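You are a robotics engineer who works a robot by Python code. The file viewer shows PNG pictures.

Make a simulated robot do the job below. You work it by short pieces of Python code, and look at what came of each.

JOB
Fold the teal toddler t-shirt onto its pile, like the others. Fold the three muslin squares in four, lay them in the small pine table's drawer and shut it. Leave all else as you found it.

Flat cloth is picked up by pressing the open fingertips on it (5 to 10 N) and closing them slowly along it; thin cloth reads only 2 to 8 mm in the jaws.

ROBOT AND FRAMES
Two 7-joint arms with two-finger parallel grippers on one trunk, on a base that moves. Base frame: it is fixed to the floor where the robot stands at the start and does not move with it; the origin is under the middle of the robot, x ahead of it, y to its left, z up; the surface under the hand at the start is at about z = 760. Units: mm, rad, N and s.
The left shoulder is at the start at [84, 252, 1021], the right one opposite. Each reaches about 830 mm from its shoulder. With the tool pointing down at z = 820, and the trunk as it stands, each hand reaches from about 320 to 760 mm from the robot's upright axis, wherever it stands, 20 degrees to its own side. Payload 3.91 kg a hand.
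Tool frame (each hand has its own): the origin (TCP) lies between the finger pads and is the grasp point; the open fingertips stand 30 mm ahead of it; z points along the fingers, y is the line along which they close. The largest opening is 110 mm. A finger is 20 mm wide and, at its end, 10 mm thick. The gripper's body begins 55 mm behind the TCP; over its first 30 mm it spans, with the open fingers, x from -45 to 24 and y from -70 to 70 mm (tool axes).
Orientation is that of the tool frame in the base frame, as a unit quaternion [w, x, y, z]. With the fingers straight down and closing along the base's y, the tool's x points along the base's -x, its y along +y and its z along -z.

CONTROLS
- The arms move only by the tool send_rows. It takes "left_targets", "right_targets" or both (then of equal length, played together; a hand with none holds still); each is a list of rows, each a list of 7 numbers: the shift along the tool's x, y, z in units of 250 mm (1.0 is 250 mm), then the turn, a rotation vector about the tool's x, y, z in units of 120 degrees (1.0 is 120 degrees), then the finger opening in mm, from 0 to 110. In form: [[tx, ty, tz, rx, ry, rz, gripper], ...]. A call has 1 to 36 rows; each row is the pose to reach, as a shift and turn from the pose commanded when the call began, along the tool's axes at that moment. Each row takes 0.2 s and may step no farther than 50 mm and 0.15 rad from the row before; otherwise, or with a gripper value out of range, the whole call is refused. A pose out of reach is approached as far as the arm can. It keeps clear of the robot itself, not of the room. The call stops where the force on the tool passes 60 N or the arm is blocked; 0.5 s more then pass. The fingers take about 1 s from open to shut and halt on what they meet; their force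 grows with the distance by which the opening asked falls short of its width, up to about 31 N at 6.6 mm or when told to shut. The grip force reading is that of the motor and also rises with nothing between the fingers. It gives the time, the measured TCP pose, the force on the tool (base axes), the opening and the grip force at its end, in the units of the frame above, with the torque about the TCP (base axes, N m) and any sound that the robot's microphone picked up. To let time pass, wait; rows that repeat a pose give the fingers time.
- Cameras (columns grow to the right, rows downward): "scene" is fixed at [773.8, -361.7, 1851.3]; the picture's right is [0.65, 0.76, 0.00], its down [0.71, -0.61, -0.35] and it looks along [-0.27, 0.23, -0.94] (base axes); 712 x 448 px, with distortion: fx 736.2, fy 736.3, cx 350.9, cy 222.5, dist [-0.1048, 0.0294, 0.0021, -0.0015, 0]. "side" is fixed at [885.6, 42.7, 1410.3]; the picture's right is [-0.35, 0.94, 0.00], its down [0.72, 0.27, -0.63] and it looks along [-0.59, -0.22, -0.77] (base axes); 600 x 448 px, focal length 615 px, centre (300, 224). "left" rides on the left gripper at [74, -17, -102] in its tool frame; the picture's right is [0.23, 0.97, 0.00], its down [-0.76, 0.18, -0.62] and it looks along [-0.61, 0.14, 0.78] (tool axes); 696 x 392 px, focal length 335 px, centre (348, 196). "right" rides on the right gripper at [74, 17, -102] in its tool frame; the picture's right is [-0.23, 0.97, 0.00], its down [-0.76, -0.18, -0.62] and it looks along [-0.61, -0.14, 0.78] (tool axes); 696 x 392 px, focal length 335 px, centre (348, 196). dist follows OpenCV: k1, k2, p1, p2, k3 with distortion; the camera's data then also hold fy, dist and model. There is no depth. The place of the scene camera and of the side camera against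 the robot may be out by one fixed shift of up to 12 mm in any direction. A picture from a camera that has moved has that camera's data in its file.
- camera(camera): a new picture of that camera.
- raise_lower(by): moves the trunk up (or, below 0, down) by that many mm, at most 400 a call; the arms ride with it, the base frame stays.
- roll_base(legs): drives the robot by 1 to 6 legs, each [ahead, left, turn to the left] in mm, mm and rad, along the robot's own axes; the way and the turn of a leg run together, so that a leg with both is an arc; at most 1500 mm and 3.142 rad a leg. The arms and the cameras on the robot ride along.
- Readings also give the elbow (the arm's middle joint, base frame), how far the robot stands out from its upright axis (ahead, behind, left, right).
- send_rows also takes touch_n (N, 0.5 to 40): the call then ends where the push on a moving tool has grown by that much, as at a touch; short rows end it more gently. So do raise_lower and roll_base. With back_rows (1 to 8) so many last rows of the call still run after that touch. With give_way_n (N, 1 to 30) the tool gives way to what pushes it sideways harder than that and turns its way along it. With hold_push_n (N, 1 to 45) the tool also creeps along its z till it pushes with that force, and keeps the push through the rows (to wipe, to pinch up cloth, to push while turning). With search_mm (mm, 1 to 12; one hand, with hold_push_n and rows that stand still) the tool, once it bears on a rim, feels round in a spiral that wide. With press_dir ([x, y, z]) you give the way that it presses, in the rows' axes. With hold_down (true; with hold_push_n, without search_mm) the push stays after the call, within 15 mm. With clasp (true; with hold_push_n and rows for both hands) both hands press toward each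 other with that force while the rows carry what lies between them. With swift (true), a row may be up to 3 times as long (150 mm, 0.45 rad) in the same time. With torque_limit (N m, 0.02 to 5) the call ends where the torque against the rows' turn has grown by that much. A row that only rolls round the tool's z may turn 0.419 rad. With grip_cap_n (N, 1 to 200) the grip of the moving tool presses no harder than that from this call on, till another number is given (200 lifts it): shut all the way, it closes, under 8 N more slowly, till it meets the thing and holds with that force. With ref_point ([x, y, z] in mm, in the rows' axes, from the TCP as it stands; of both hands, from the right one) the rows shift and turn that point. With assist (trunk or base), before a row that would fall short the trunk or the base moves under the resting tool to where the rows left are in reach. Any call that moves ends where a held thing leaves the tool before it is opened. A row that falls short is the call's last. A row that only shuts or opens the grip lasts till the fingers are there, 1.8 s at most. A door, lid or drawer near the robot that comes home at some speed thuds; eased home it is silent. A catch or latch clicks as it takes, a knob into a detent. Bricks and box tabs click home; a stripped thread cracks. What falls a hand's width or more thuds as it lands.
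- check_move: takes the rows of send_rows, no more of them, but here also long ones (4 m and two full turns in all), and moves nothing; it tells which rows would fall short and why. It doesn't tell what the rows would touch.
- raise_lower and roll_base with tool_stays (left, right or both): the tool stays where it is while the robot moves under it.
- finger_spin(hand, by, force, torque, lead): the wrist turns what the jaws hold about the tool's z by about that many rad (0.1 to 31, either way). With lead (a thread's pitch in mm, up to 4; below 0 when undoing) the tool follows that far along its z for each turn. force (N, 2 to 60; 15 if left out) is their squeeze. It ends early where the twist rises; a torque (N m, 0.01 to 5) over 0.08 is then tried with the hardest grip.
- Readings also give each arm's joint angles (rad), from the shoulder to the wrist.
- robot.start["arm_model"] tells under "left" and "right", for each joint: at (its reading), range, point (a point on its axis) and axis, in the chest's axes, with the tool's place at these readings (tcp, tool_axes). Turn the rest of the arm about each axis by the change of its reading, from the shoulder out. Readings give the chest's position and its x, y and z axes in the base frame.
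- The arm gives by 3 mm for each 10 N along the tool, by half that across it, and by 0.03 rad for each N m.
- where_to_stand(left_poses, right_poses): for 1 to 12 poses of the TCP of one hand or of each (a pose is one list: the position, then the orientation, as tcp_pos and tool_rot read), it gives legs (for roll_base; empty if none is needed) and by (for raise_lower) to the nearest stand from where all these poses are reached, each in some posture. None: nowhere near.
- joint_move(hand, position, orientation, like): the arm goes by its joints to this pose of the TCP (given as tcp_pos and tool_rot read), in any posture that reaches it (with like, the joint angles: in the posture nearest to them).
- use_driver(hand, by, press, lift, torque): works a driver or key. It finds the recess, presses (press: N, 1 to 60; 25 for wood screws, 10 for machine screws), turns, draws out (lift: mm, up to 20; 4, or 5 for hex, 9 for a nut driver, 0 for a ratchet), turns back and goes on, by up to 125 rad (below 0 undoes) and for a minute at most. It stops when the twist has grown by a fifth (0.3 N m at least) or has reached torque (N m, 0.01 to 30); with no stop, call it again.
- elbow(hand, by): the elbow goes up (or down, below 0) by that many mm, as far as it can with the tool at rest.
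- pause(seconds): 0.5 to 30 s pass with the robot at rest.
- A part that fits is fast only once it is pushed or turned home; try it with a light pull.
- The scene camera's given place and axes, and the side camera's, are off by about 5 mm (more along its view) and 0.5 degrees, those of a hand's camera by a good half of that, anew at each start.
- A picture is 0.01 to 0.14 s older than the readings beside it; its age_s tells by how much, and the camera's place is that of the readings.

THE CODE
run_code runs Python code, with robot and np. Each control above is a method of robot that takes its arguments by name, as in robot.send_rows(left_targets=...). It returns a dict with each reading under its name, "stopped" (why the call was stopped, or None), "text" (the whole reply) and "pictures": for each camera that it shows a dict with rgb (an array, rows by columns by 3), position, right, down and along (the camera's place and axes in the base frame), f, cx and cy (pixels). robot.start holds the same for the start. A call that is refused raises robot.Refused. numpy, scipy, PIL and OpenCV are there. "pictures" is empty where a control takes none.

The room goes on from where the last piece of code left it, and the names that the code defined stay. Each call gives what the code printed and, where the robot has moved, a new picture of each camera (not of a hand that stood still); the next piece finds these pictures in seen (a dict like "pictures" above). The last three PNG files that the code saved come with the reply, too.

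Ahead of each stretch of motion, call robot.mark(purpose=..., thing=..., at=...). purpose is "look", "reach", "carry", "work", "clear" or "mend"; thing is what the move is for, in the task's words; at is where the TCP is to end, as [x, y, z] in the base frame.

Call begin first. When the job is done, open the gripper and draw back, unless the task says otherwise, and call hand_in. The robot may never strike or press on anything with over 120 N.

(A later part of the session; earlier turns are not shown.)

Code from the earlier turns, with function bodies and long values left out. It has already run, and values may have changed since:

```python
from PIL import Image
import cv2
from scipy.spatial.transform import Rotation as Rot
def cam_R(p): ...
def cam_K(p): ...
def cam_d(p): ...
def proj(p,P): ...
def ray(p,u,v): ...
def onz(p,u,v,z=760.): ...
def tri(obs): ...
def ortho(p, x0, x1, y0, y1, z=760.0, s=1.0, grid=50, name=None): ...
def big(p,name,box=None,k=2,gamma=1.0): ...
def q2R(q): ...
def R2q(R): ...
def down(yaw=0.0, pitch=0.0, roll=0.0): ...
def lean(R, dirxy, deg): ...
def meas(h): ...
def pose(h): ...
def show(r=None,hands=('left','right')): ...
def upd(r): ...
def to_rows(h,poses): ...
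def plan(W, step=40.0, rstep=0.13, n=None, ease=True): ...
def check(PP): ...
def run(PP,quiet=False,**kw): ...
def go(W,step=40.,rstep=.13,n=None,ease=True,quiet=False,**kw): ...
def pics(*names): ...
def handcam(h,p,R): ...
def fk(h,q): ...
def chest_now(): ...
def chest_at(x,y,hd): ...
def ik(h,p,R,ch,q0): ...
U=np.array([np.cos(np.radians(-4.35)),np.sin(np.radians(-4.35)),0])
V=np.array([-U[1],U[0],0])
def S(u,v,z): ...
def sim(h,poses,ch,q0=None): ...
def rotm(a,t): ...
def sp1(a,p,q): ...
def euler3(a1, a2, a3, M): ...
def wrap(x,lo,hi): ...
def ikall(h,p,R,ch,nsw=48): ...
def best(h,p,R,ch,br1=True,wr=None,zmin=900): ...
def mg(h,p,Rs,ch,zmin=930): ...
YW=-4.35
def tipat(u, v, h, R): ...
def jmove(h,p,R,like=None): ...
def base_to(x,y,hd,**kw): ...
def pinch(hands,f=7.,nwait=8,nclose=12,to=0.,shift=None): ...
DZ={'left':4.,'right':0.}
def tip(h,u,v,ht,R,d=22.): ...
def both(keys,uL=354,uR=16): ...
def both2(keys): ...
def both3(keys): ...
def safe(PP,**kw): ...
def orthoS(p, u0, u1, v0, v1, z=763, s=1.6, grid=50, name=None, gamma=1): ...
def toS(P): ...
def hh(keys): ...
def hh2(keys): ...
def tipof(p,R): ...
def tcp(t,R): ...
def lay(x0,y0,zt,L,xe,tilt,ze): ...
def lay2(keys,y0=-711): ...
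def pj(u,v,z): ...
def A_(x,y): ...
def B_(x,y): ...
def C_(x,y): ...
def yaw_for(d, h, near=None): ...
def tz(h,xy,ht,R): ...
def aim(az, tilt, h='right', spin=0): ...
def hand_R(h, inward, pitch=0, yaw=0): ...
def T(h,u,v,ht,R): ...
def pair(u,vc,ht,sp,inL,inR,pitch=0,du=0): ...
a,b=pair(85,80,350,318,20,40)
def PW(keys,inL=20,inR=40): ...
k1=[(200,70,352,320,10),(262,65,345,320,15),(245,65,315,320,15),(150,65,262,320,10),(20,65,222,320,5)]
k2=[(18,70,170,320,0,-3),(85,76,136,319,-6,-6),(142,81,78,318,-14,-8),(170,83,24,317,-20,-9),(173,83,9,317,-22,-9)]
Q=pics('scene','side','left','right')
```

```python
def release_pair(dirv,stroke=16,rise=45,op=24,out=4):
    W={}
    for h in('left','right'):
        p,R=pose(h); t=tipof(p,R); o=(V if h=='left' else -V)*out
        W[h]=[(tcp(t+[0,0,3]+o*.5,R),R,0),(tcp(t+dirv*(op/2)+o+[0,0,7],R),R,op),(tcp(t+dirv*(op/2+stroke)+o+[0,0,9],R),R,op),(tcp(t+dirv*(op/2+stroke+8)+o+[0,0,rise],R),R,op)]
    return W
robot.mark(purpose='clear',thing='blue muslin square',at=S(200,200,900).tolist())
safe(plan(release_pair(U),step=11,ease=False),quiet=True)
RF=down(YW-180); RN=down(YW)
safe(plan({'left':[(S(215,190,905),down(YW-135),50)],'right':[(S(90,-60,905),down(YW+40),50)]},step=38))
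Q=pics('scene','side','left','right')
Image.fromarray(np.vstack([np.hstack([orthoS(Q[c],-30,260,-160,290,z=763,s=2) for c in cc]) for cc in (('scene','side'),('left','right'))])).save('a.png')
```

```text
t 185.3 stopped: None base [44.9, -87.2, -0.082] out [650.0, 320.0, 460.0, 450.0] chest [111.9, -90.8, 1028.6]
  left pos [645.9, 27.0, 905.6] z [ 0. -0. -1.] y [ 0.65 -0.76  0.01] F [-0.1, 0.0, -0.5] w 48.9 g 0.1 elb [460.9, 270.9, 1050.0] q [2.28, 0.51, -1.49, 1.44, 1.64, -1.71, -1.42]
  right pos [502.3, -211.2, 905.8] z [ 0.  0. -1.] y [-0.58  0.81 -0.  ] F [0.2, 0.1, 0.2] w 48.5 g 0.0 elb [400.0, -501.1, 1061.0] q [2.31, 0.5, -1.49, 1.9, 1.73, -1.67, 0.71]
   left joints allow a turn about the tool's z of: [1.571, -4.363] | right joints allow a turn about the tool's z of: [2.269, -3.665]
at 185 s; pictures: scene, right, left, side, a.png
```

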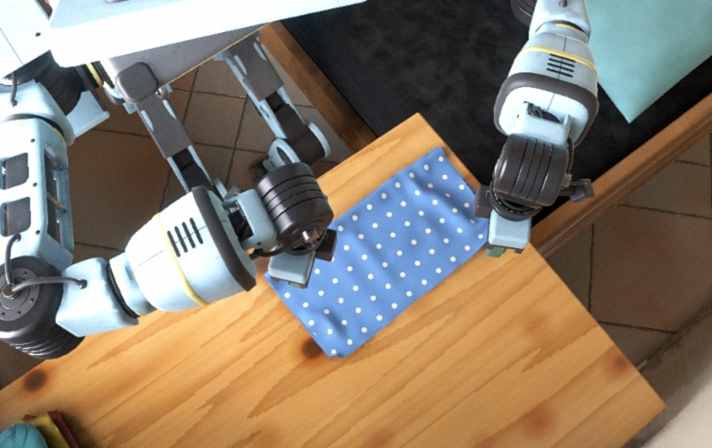

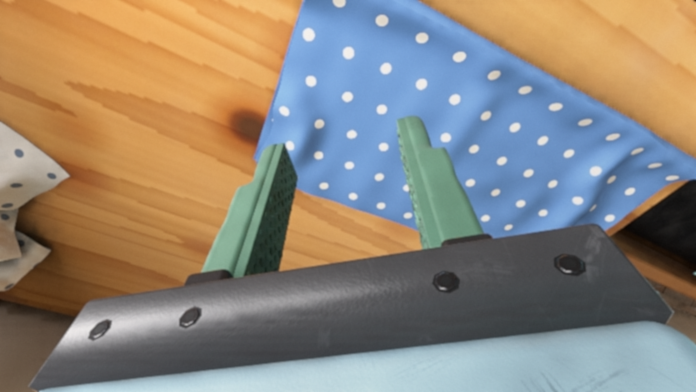

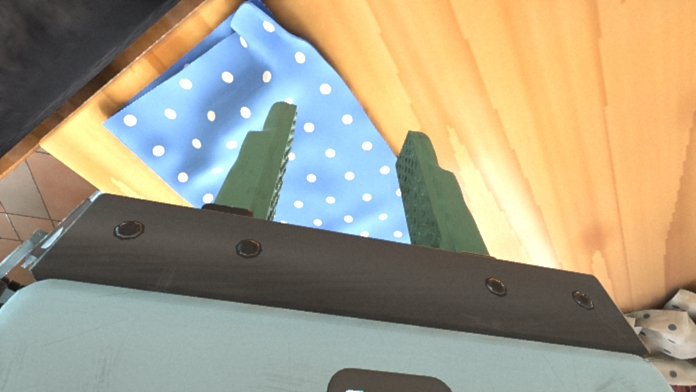

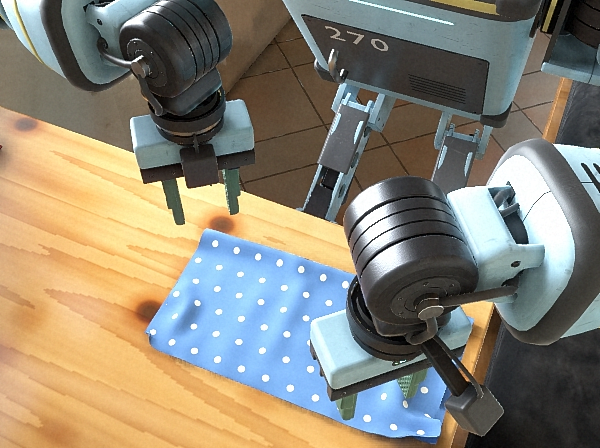

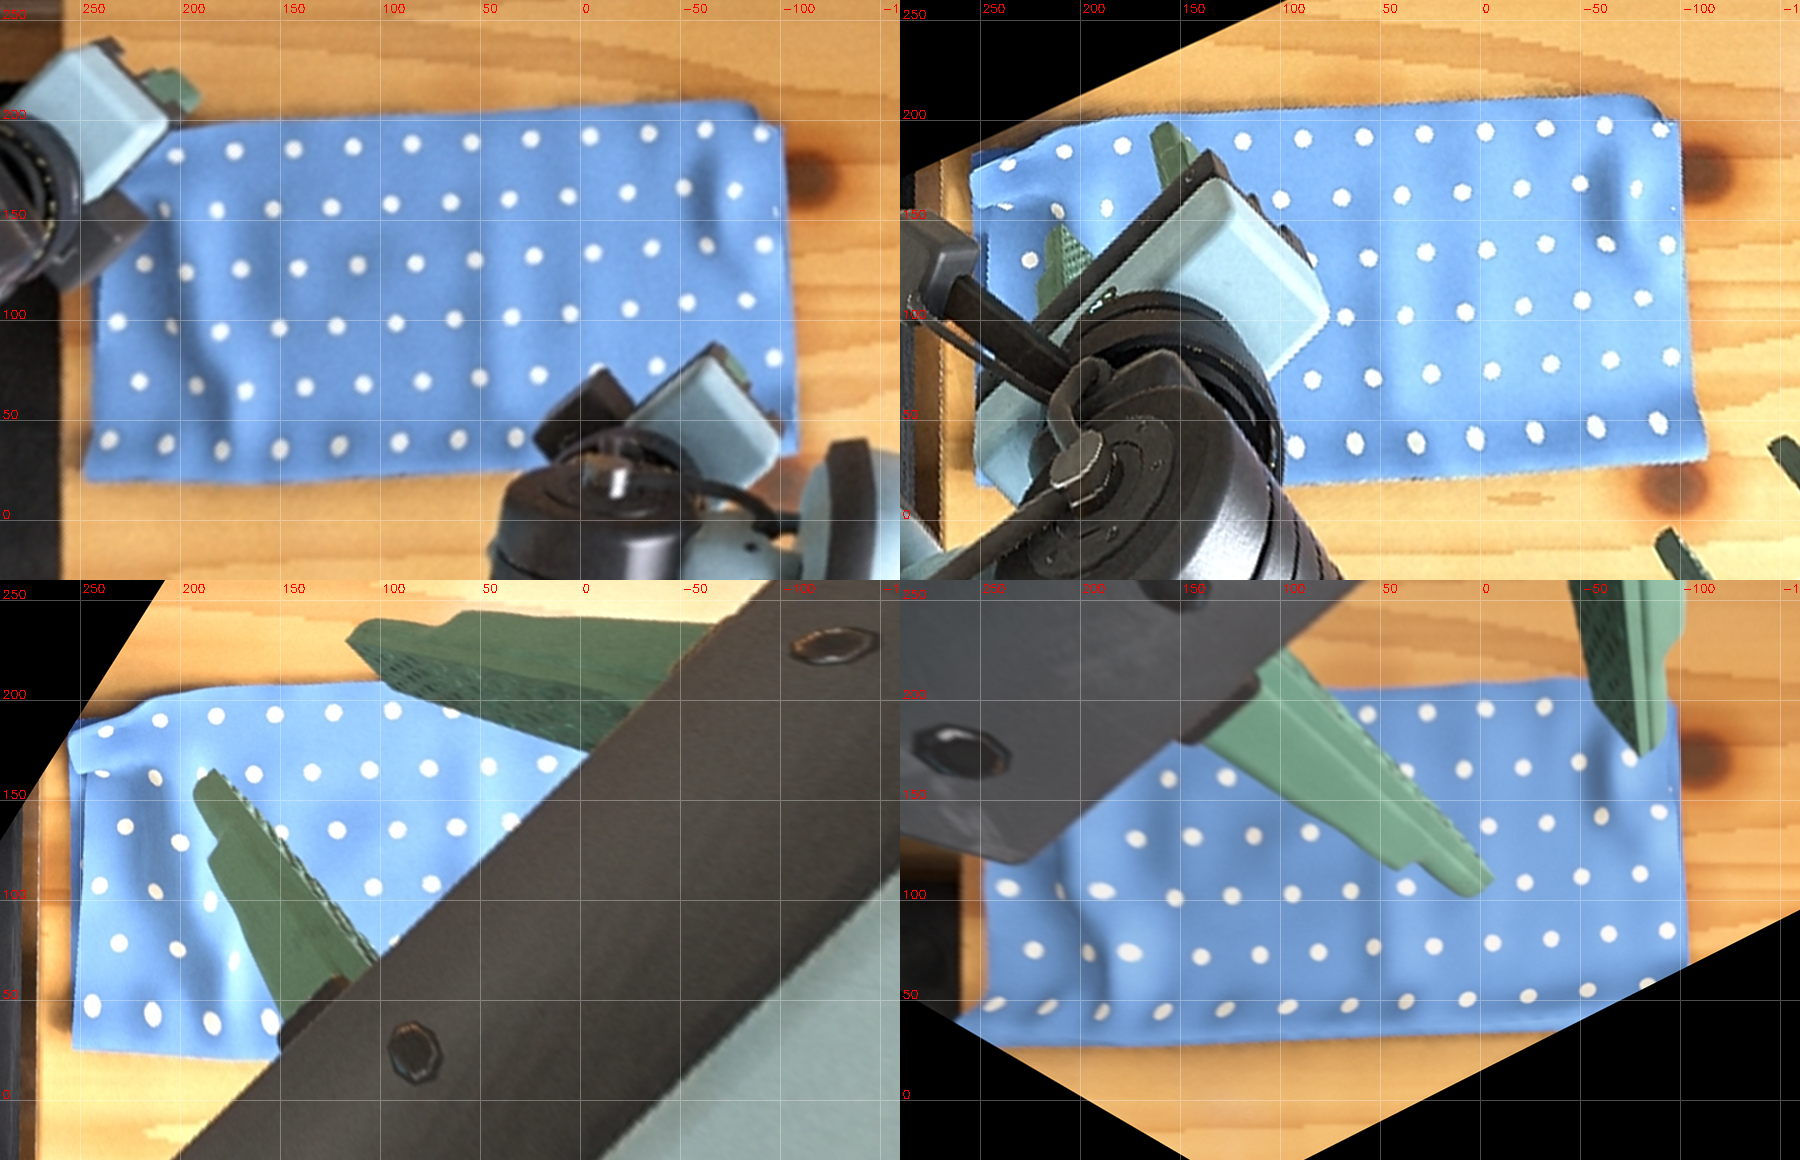

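```python
def nf(un,uf,vn,vf,ht,yaw,ln,op):
    Y=Rot.from_euler('z',yaw,degrees=True)
    RF=Y*lean(down(YW-180),-U,ln); RN=Y*lean(down(YW),U,ln)
    return (T('left',uf,vf,ht,RF),RF,op),(T('right',un,vn,ht,RN),RN,op)
for ln in (0,4,8):
    a1,b1=nf(40,185,55,100,60,2.5,ln,52); a2,b2=nf(43,178,73,78,10,2.5,ln,52)
    PP=plan({'left':[a1,a2],'right':[b1,b2]},step=32); c=check(PP); print(ln,c)
    if 'every row' in c: break
robot.mark(purpose='reach',thing='blue muslin square',at=a2[0].tolist())
safe(PP)
Q=pics('left','right')
Image.fromarray(np.hstack([orthoS(Q['left'],100,240,0,160,z=765,s=4,grid=20),orthoS(Q['right'],0,140,0,160,z=762,s=4,grid=20)])).save('a.png')
```

```text
0 every row is in reach
t 187.7 stopped: None base [44.8, -87.2, -0.082] out [650.0, 320.0, 380.0, 320.0] chest [111.8, -90.6, 1030.5]
  left pos [600.3, -81.3, 803.3] z [ 0.01 -0.   -1.  ] y [-0.03 -1.   -0.  ] F [0.1, 0.0, -0.4] w 51.9 g 0.0 elb [478.0, 203.0, 999.0] q [2.11, 0.3, -1.56, 1.48, 1.51, -1.56, -1.91]
  right pos [465.5, -74.0, 800.8] z [ 0.  0. -1.] y [0.04 1.   0.  ] F [0.3, 0.1, 0.1] w 51.5 g 0.0 elb [440.1, -379.8, 1021.0] q [2.19, 0.12, -1.67, 1.79, 1.56, -1.47, 1.63]
   left joints allow a turn about the tool's z of: [1.047, -4.887] | right joints allow a turn about the tool's z of: [1.396, -4.538]
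at 188 s; pictures: scene, right, left, side, a.png
```

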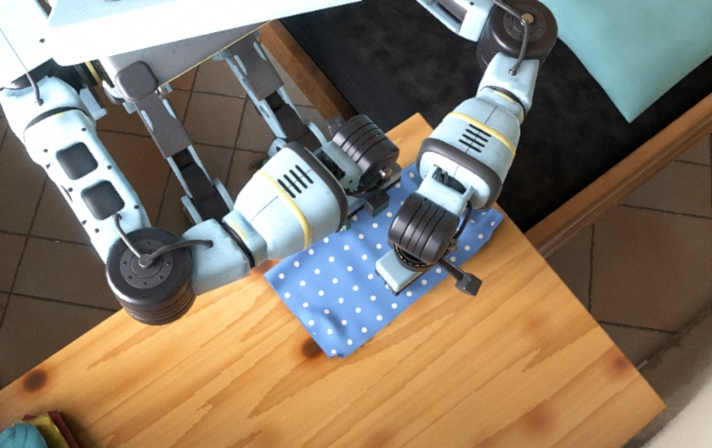

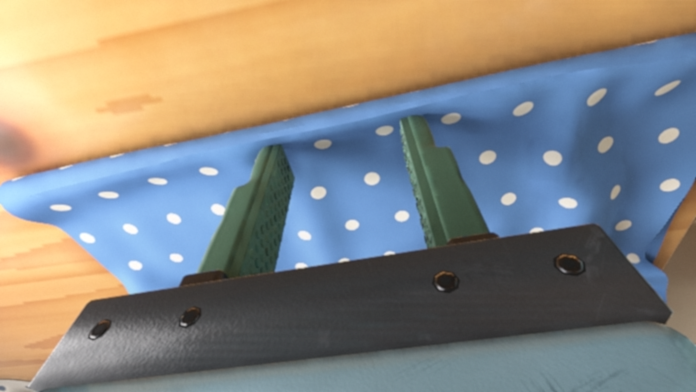

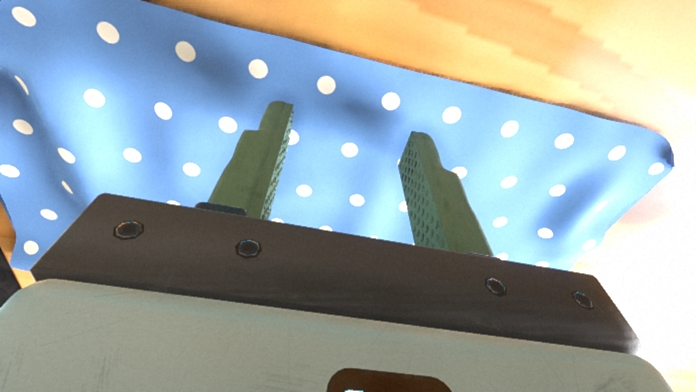

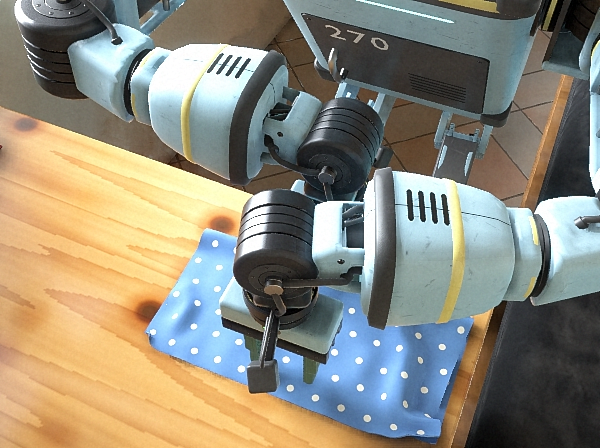

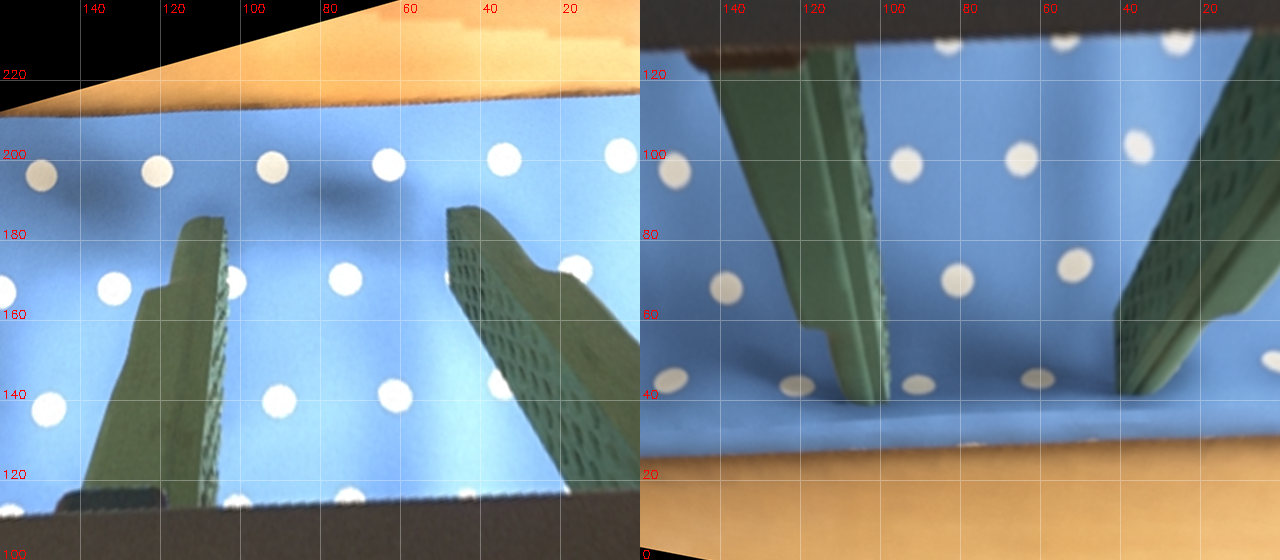

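```python
a2,b2=nf(43,184,73,78,5,2.5,0,52)
safe(plan({'left':[a2],'right':[b2]},n=2,ease=False),quiet=True)
pinch(['left','right'],f=7,nwait=5,nclose=14)
Q=pics('left','right')
Image.fromarray(np.hstack([cv2.resize(Q[h]['rgb'][20:240,220:480],None,fx=3,fy=3,interpolation=cv2.INTER_CUBIC) for h in Q])).save('a.png')
```

```text
t 195.4 stopped: None base [44.8, -87.2, -0.082] out [660.0, 320.0, 380.0, 320.0] chest [111.1, -90.5, 1030.5]
  left pos [606.6, -82.6, 793.9] z [ 0. -0. -1.] y [-0.04 -1.    0.  ] F [-0.5, 0.8, 6.7] w 11.7 g 23.2 elb [478.1, 199.1, 992.1] q [2.09, 0.29, -1.56, 1.45, 1.49, -1.54, -1.94]
  right pos [465.2, -74.1, 789.4] z [ 0. -0. -1.] y [ 0.03  1.   -0.  ] F [1.0, -0.3, 7.0] w 2.6 g 31.0 elb [441.0, -379.1, 1012.9] q [2.17, 0.12, -1.68, 1.78, 1.54, -1.46, 1.62]
   left joints allow a turn about the tool's z of: [1.047, -4.887] | right joints allow a turn about the tool's z of: [1.396, -4.538]
at 195 s; pictures: scene, right, left, side, a.png
```

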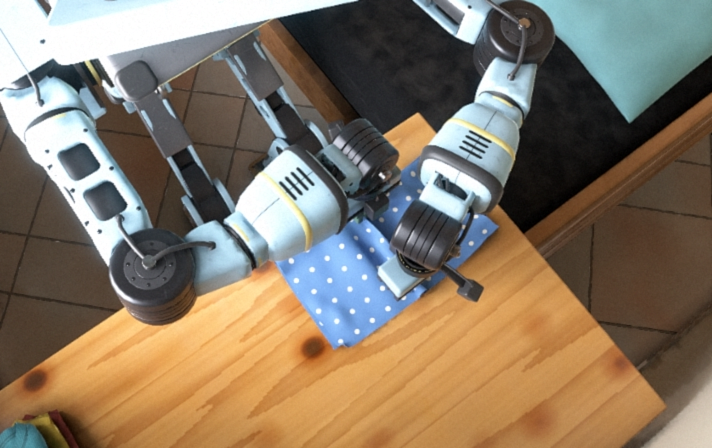

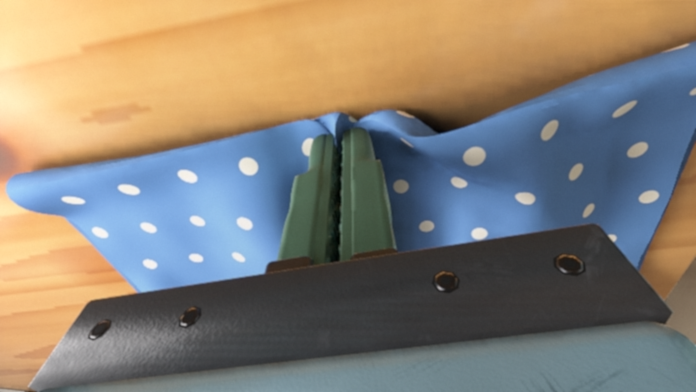

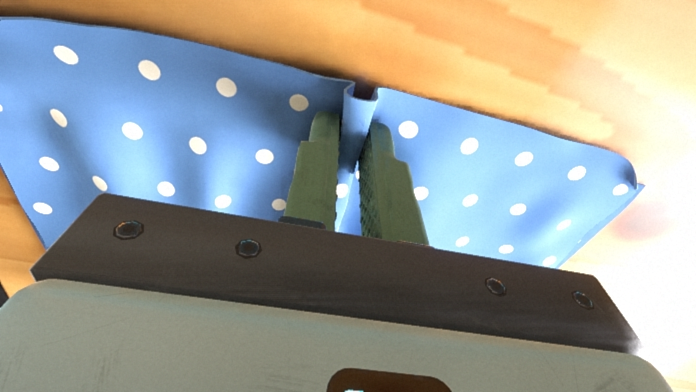

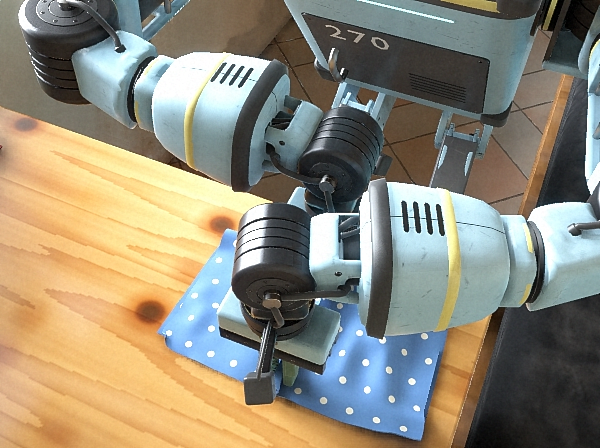

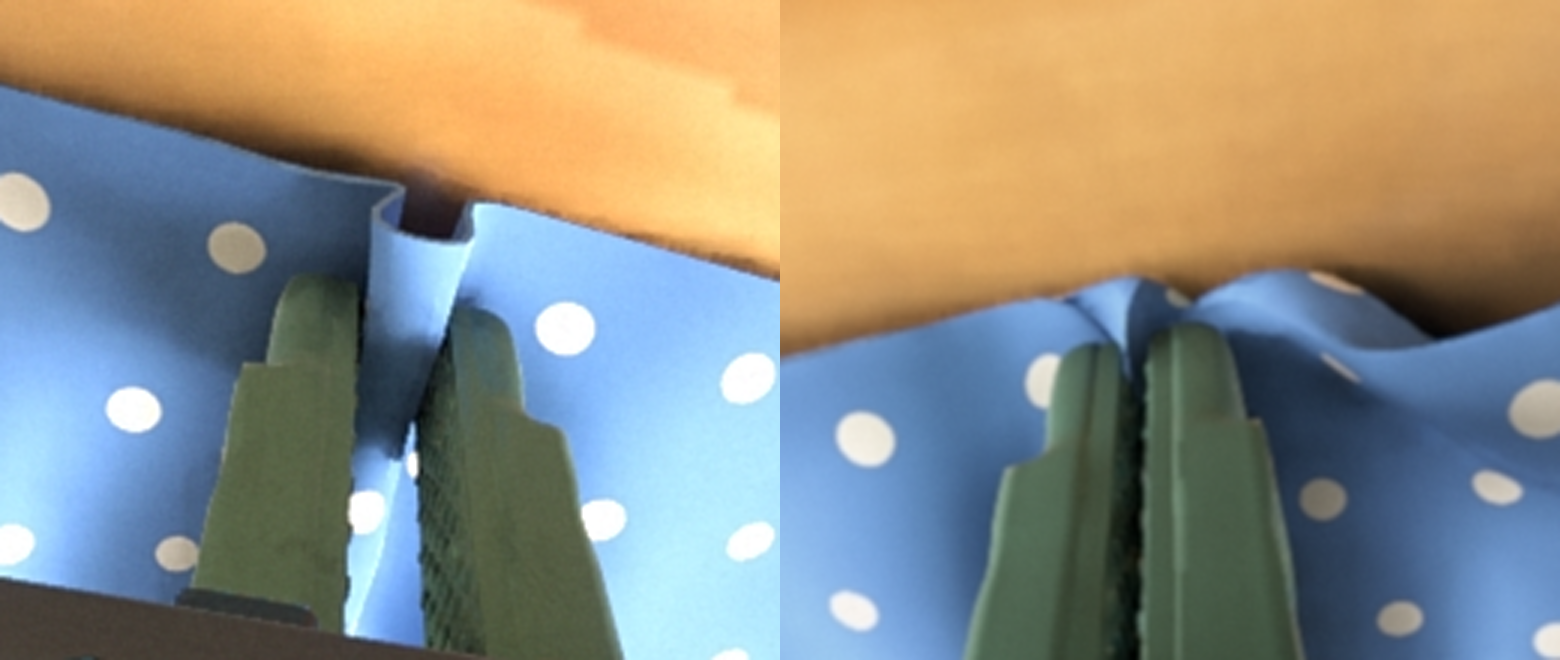

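```python
def duo(u,v,ht,ang,sp,pitch=0,ln=0):
    # hand line turned by ang (0: left far / right near, 90: left / right); pitch>0: fingers point ahead at ang=90
    Y=Rot.from_euler('z',ang,degrees=True); d=Y.apply(U); n=Y.apply(-V)
    RF=lean(Y*lean(down(YW-180),-U,ln),n,pitch); RN=lean(Y*lean(down(YW),U,ln),n,pitch)
    c=S(u,v,760+ht)
    return (tcp(c+d*sp/2+[0,0,DZ['left']],RF),RF,0),(tcp(c-d*sp/2,RN),RN,0)
def DW(keys):
    L=[duo(*k) for k in keys]; return {'left':[a for a,b in L],'right':[b for a,b in L]}
robot.mark(purpose='work',thing='blue muslin square',at=duo(118,76,175,2.5,141)[0][0].tolist())
safe(plan(DW([(113.5,75.5,40,2.5,141),(118,76,120,2.5,141)]),step=22))
Q=pics('left','right','side')
Image.fromarray(np.hstack([cv2.resize(Q[h]['rgb'][0:260,180:520],None,fx=2.5,fy=2.5,interpolation=cv2.INTER_CUBIC) for h in ('left','right')])).save('a.png')
```

```text
t 197.3 stopped: None base [44.8, -87.2, -0.082] out [660.0, 320.0, 380.0, 320.0] chest [112.1, -90.8, 1028.7]
  left pos [611.3, -79.7, 909.5] z [-0.01 -0.   -1.  ] y [-0.03 -1.    0.  ] F [-0.2, -0.1, -0.5] w 11.6 g 23.1 elb [479.0, 195.2, 1050.9] q [2.27, 0.27, -1.46, 1.4, 1.64, -1.72, -1.95]
  right pos [470.7, -76.5, 907.7] z [ 0.  0. -1.] y [0.03 1.   0.  ] F [0.3, 0.0, 0.0] w 2.1 g 31.0 elb [434.8, -382.0, 1075.9] q [2.35, 0.13, -1.51, 1.75, 1.75, -1.62, 1.58]
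   left joints allow a turn about the tool's z of: [1.047, -4.887] | right joints allow a turn about the tool's z of: [1.396, -4.538]
at 198 s; pictures: scene, right, left, side, a.png
```

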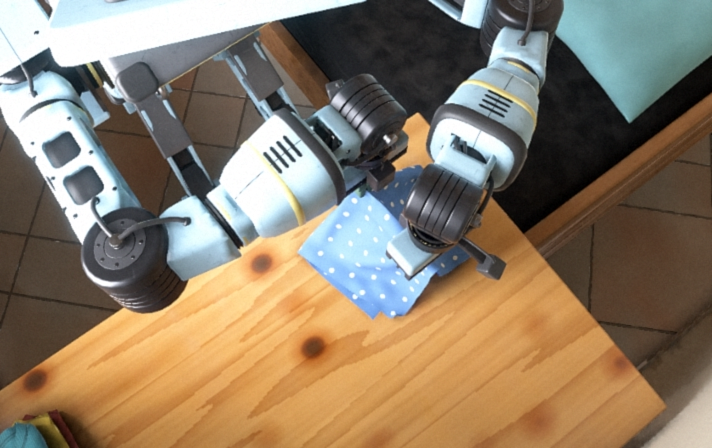

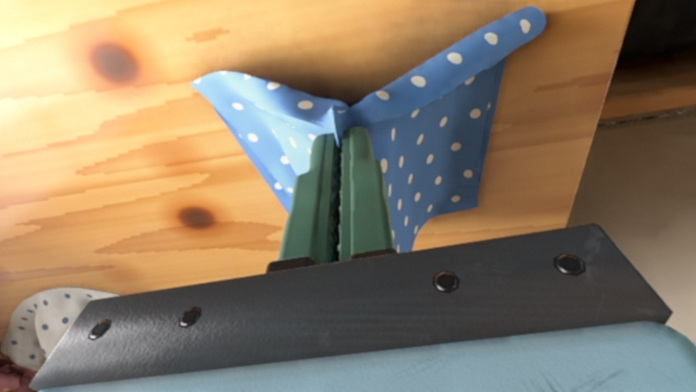

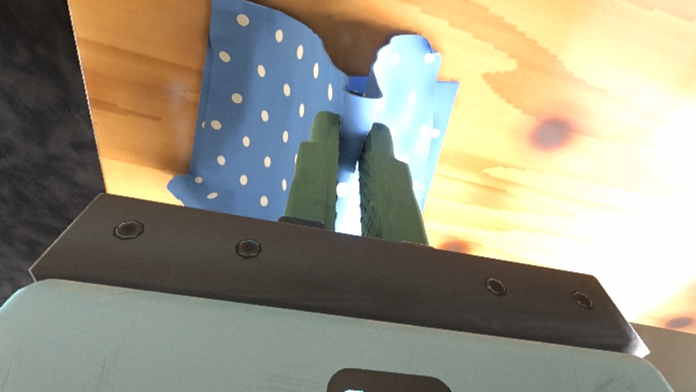

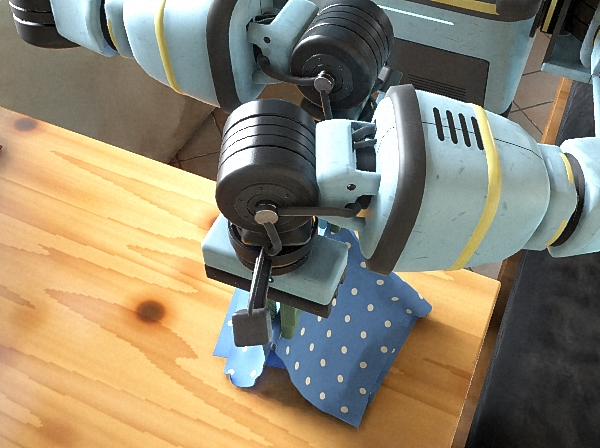

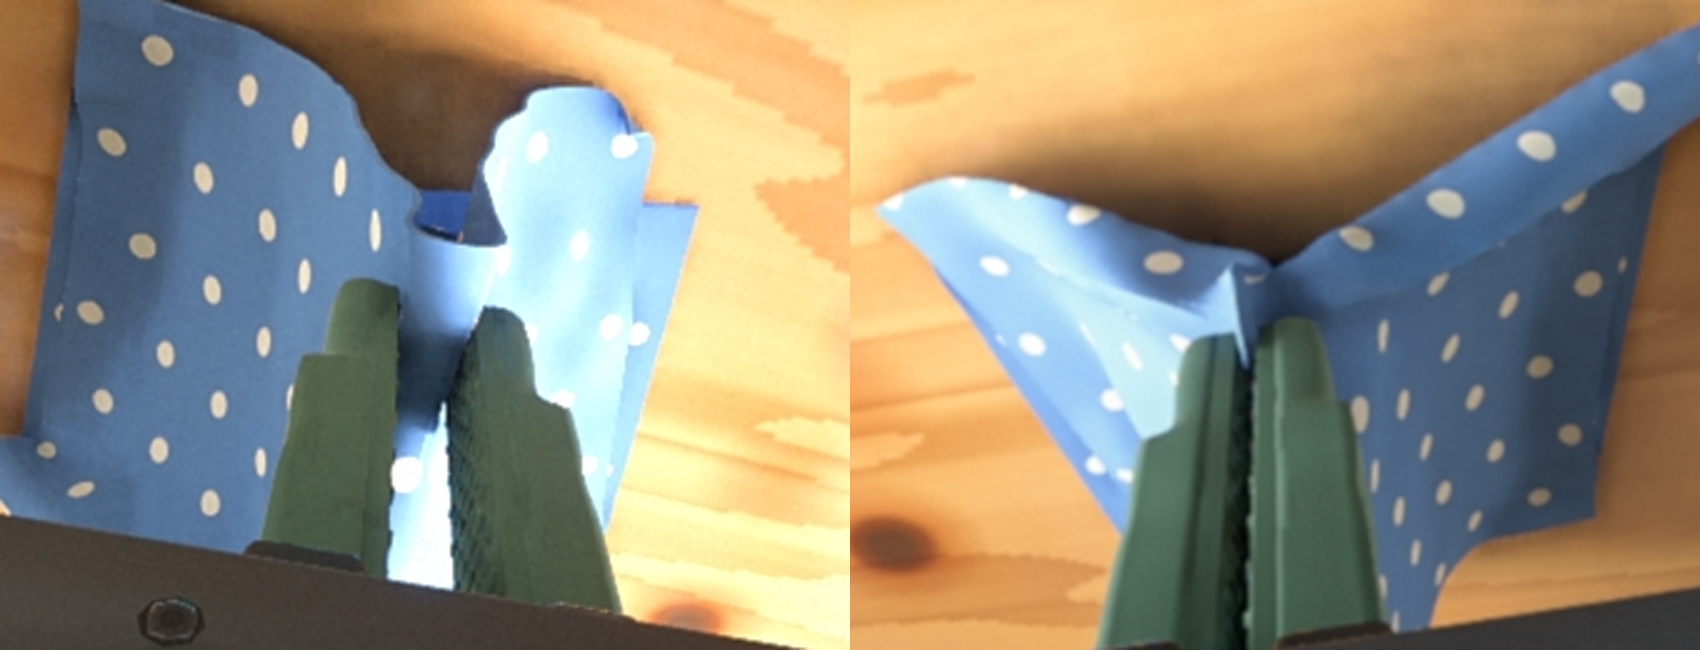

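```python
robot.mark(purpose='mend',thing='blue muslin square',at=S(250,190,880).tolist())
W=DW([(108,76,45,2.5,141)])
if safe(plan(W,step=22),quiet=True):
    pL,RL=pose('left'); pR,RR=pose('right')
    safe(plan({'left':[(pL,RL,34),(pL+[0,0,50],RL,40)],'right':[(pR,RR,30),(pR+[0,0,50],RR,40)]},n=5,ease=False),quiet=True)
    safe(plan({'left':[(S(215,215,900),down(YW-140),44)],'right':[(S(190,-75,900),down(YW+95),44)]},step=38))
Q=pics('scene','side','left','right')
Image.fromarray(np.vstack([np.hstack([orthoS(Q[c],-30,260,-160,290,z=763,s=2) for c in cc]) for cc in (('scene','side'),('left','right'))])).save('a.png')
```

```text
t 204.1 stopped: None base [44.8, -87.2, -0.082] out [660.0, 320.0, 470.0, 430.0] chest [111.8, -90.6, 1030.1]
  left pos [648.3, 53.5, 900.5] z [ 0.  0. -1.] y [ 0.58 -0.82 -0.  ] F [0.1, -0.2, -0.2] w 43.7 g 0.0 elb [454.9, 289.0, 1042.1] q [2.24, 0.56, -1.46, 1.47, 1.61, -1.73, -1.54]
  right pos [601.0, -234.5, 895.8] z [-0.  0. -1.] y [-1.   -0.01  0.  ] F [0.0, 0.0, 0.5] w 43.3 g 0.0 elb [413.9, -476.1, 1044.1] q [2.25, 0.42, -1.48, 1.5, 1.63, -1.7, -0.57]
   left joints allow a turn about the tool's z of: [1.396, -4.538] | right joints allow a turn about the tool's z of: [3.491, -2.443]
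at 204 s; pictures: scene, right, left, side, a.png
```

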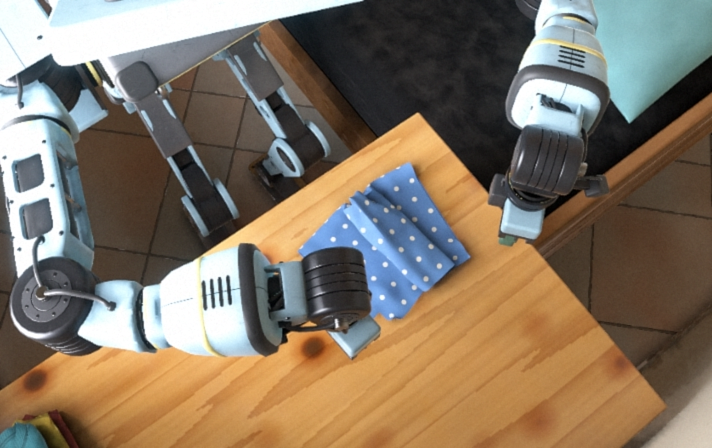

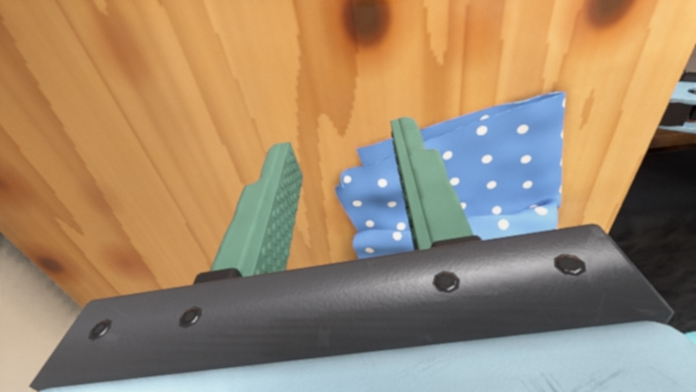

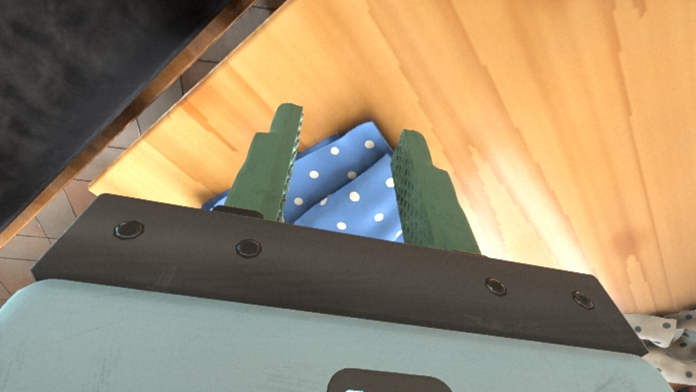

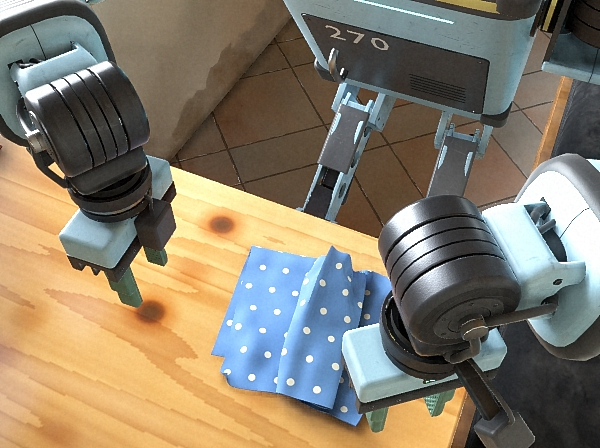

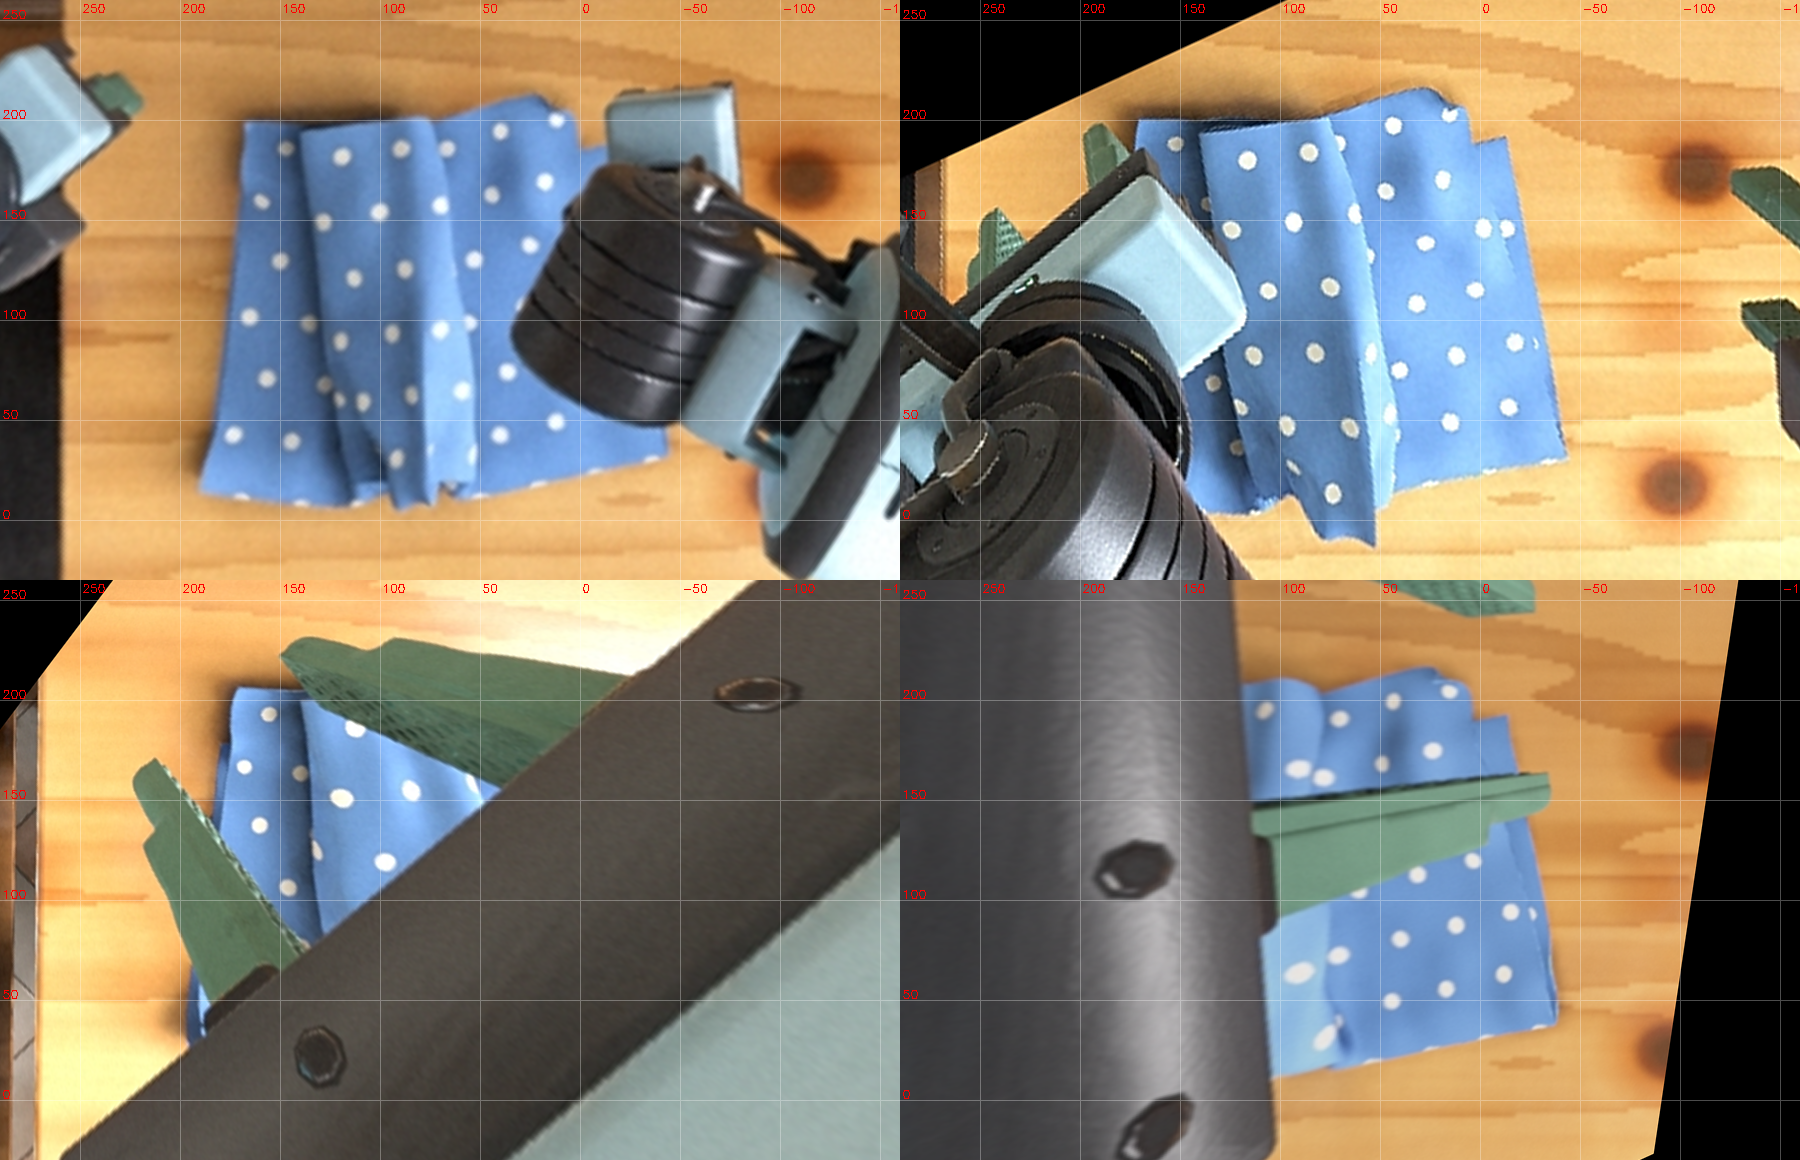

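```python
def cpose(h,uv,ang,ht,roll=2.):
    # ang: direction (deg, table frame) from the outer finger to the inner finger
    d=np.cos(np.radians(ang))*U+np.sin(np.radians(ang))*V
    R=lean(down(yaw_for(d,h,YWH[h])),d,roll)
    return T(h,uv[0],uv[1],ht,R),R,np.sign(R.apply([0,1,0])@d)
YWH={'left':-120,'right':100}
pl,Rl,sl=cpose('left',(196,163),-165,45); pr,Rr,sr=cpose('right',(202,14),175,45)
print(sl,sr)
robot.mark(purpose='mend',thing='blue muslin square',at=T('left',196,163,0,Rl).tolist())
safe(plan({'left':[(pl,Rl,32)],'right':[(pr,Rr,30)]},step=32))
Q=pics('left','right')
Image.fromarray(np.hstack([orthoS(Q['left'],140,260,110,230,z=764,s=6,grid=10),orthoS(Q['right'],140,260,-45,75,z=760,s=6,grid=10)])).save('a.png')
big(Q['right'],'b.png',box=(220,20,480,220),k=4)
```

```text
-1.0 1.0
t 207.0 stopped: None base [44.8, -87.2, -0.082] out [640.0, 320.0, 440.0, 340.0] chest [111.9, -90.7, 1029.1]
  left pos [625.8, 3.9, 839.0] z [-0.03  0.   -1.  ] y [ 0.98  0.18 -0.03] F [-0.1, -0.1, -0.3] w 31.7 g 0.1 elb [465.0, 264.1, 1016.1] q [2.17, 0.48, -1.52, 1.51, 1.59, -1.63, -0.29]
  right pos [620.2, -146.2, 834.8] z [-0.04  0.01 -1.  ] y [-0.99  0.16  0.04] F [0.3, 0.0, 0.1] w 30.3 g 0.0 elb [439.0, -393.0, 1018.0] q [2.18, 0.16, -1.55, 1.25, 1.6, -1.6, -0.39]
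   left joints allow a turn about the tool's z of: [2.618, -3.316] | right joints allow a turn about the tool's z of: [3.316, -2.618]
at 207 s; pictures: scene, right, left, side, a.png, b.png
```

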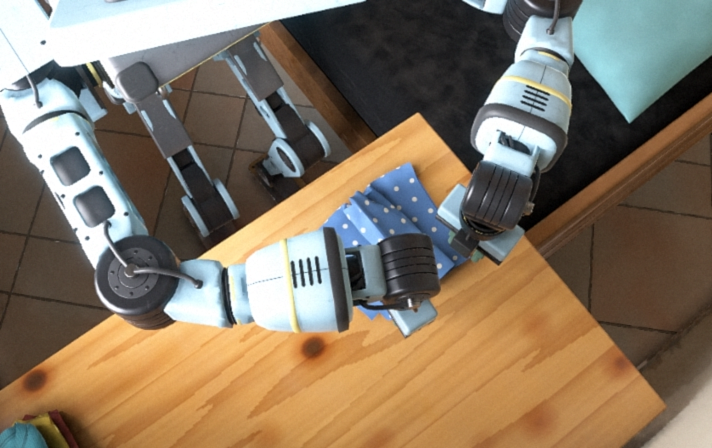

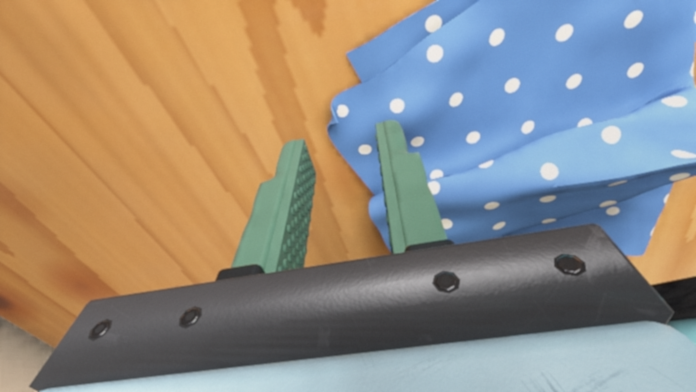

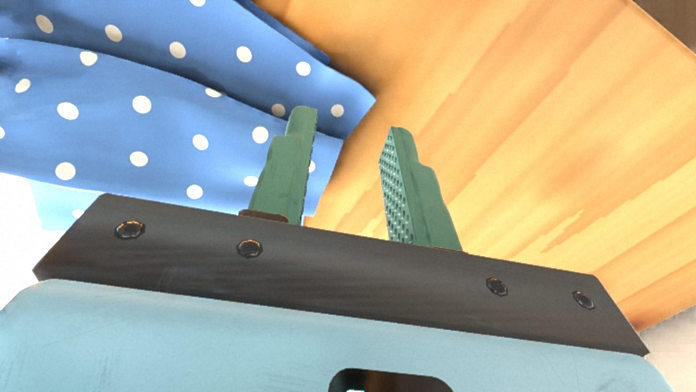

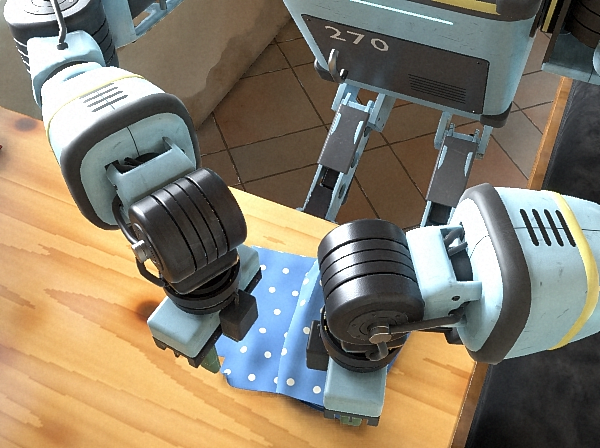

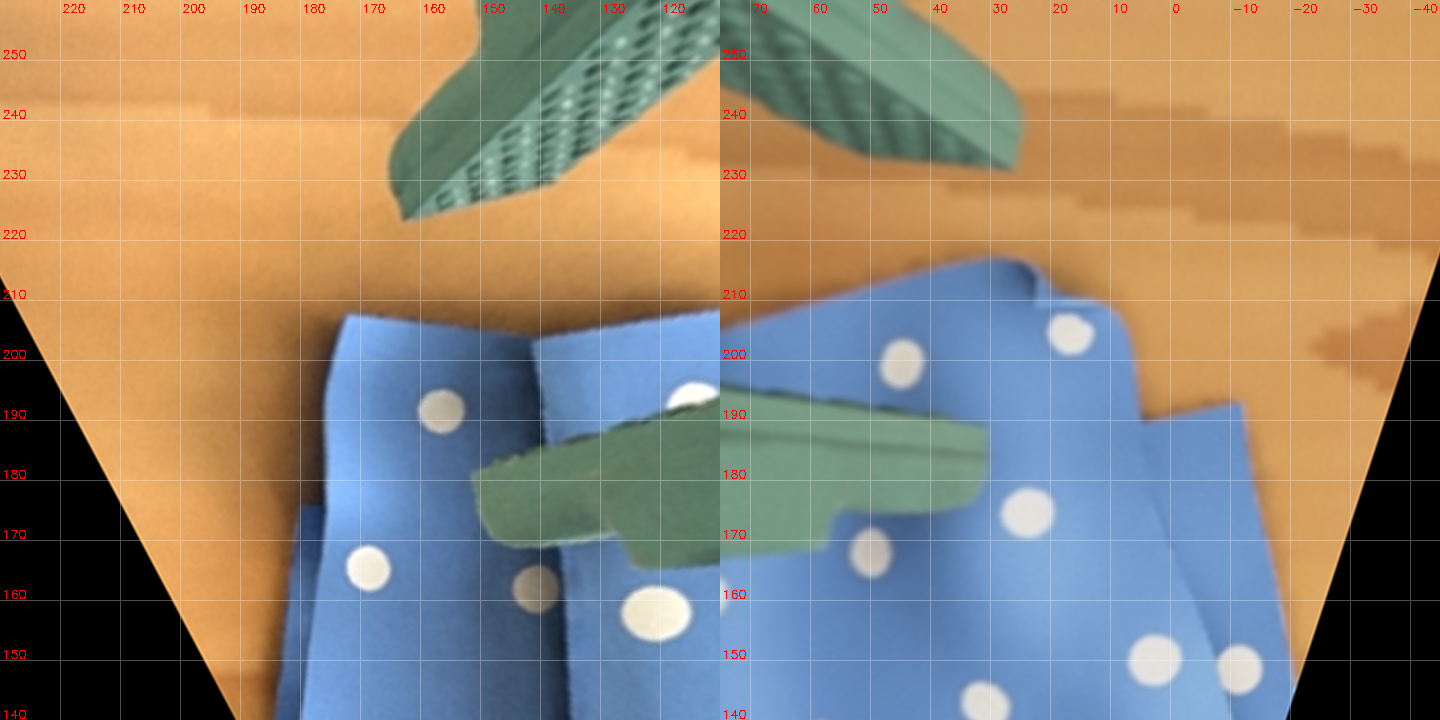

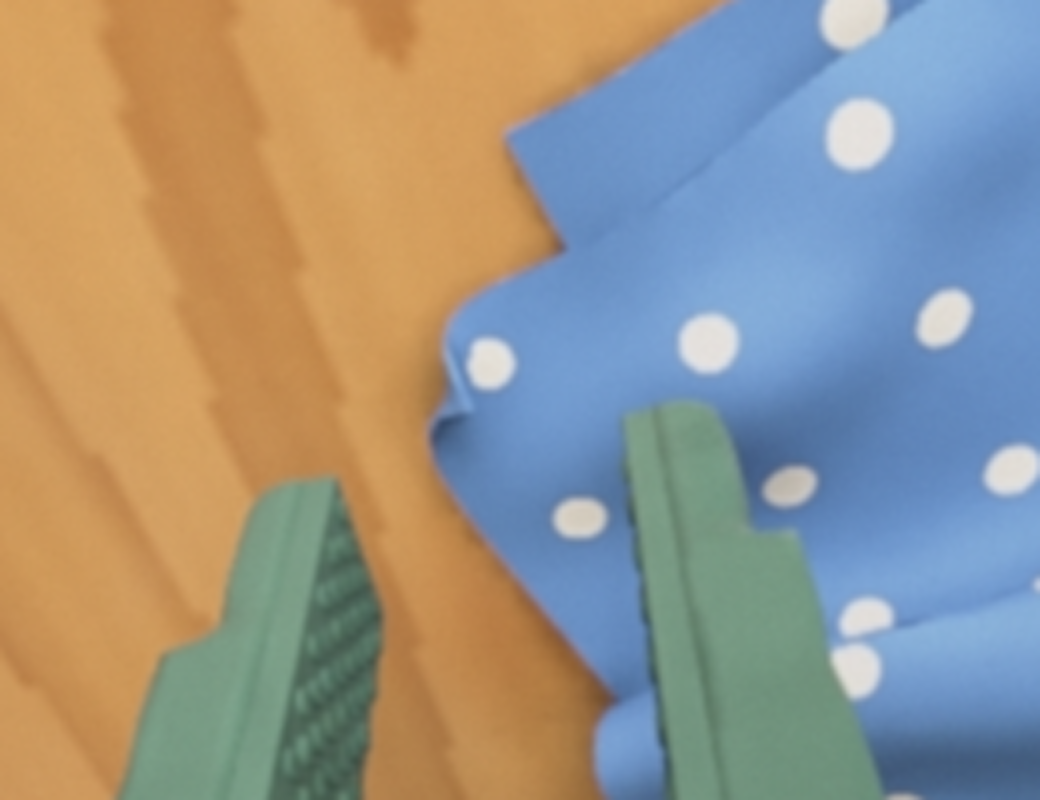

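```python
pl,Rl,sl=cpose('left',(199,164),-165,6); pr,Rr,sr=cpose('right',(206,17),175,6)
safe(plan({'left':[(pl,Rl,32)],'right':[(pr,Rr,30)]},step=20),quiet=True)
pinch(['left','right'],f=7,nwait=4,nclose=11,shift={'left':sl*12,'right':sr*11})
Q=pics('left','right')
Image.fromarray(np.hstack([cv2.resize(Q[h]['rgb'][20:240,220:480],None,fx=3,fy=3,interpolation=cv2.INTER_CUBIC) for h in Q])).save('a.png')
```

```text
t 211.8 stopped: None base [44.8, -87.2, -0.082] out [640.0, 320.0, 450.0, 340.0] chest [111.2, -90.7, 1029.2]
  left pos [617.8, 2.0, 793.5] z [-0.03 -0.   -1.  ] y [ 0.98  0.18 -0.03] F [1.4, 0.7, 7.1] w 2.0 g 19.9 elb [463.0, 266.2, 990.0] q [2.09, 0.49, -1.54, 1.54, 1.52, -1.56, -0.27]
  right pos [613.8, -142.1, 787.3] z [-0.03  0.01 -1.  ] y [-0.99  0.16  0.03] F [1.9, -0.9, 7.3] w 2.1 g 27.8 elb [438.0, -391.9, 990.1] q [2.09, 0.16, -1.57, 1.27, 1.53, -1.54, -0.38]
   left joints allow a turn about the tool's z of: [2.618, -3.316] | right joints allow a turn about the tool's z of: [3.316, -2.618]
at 212 s; pictures: scene, right, left, side, a.png
```

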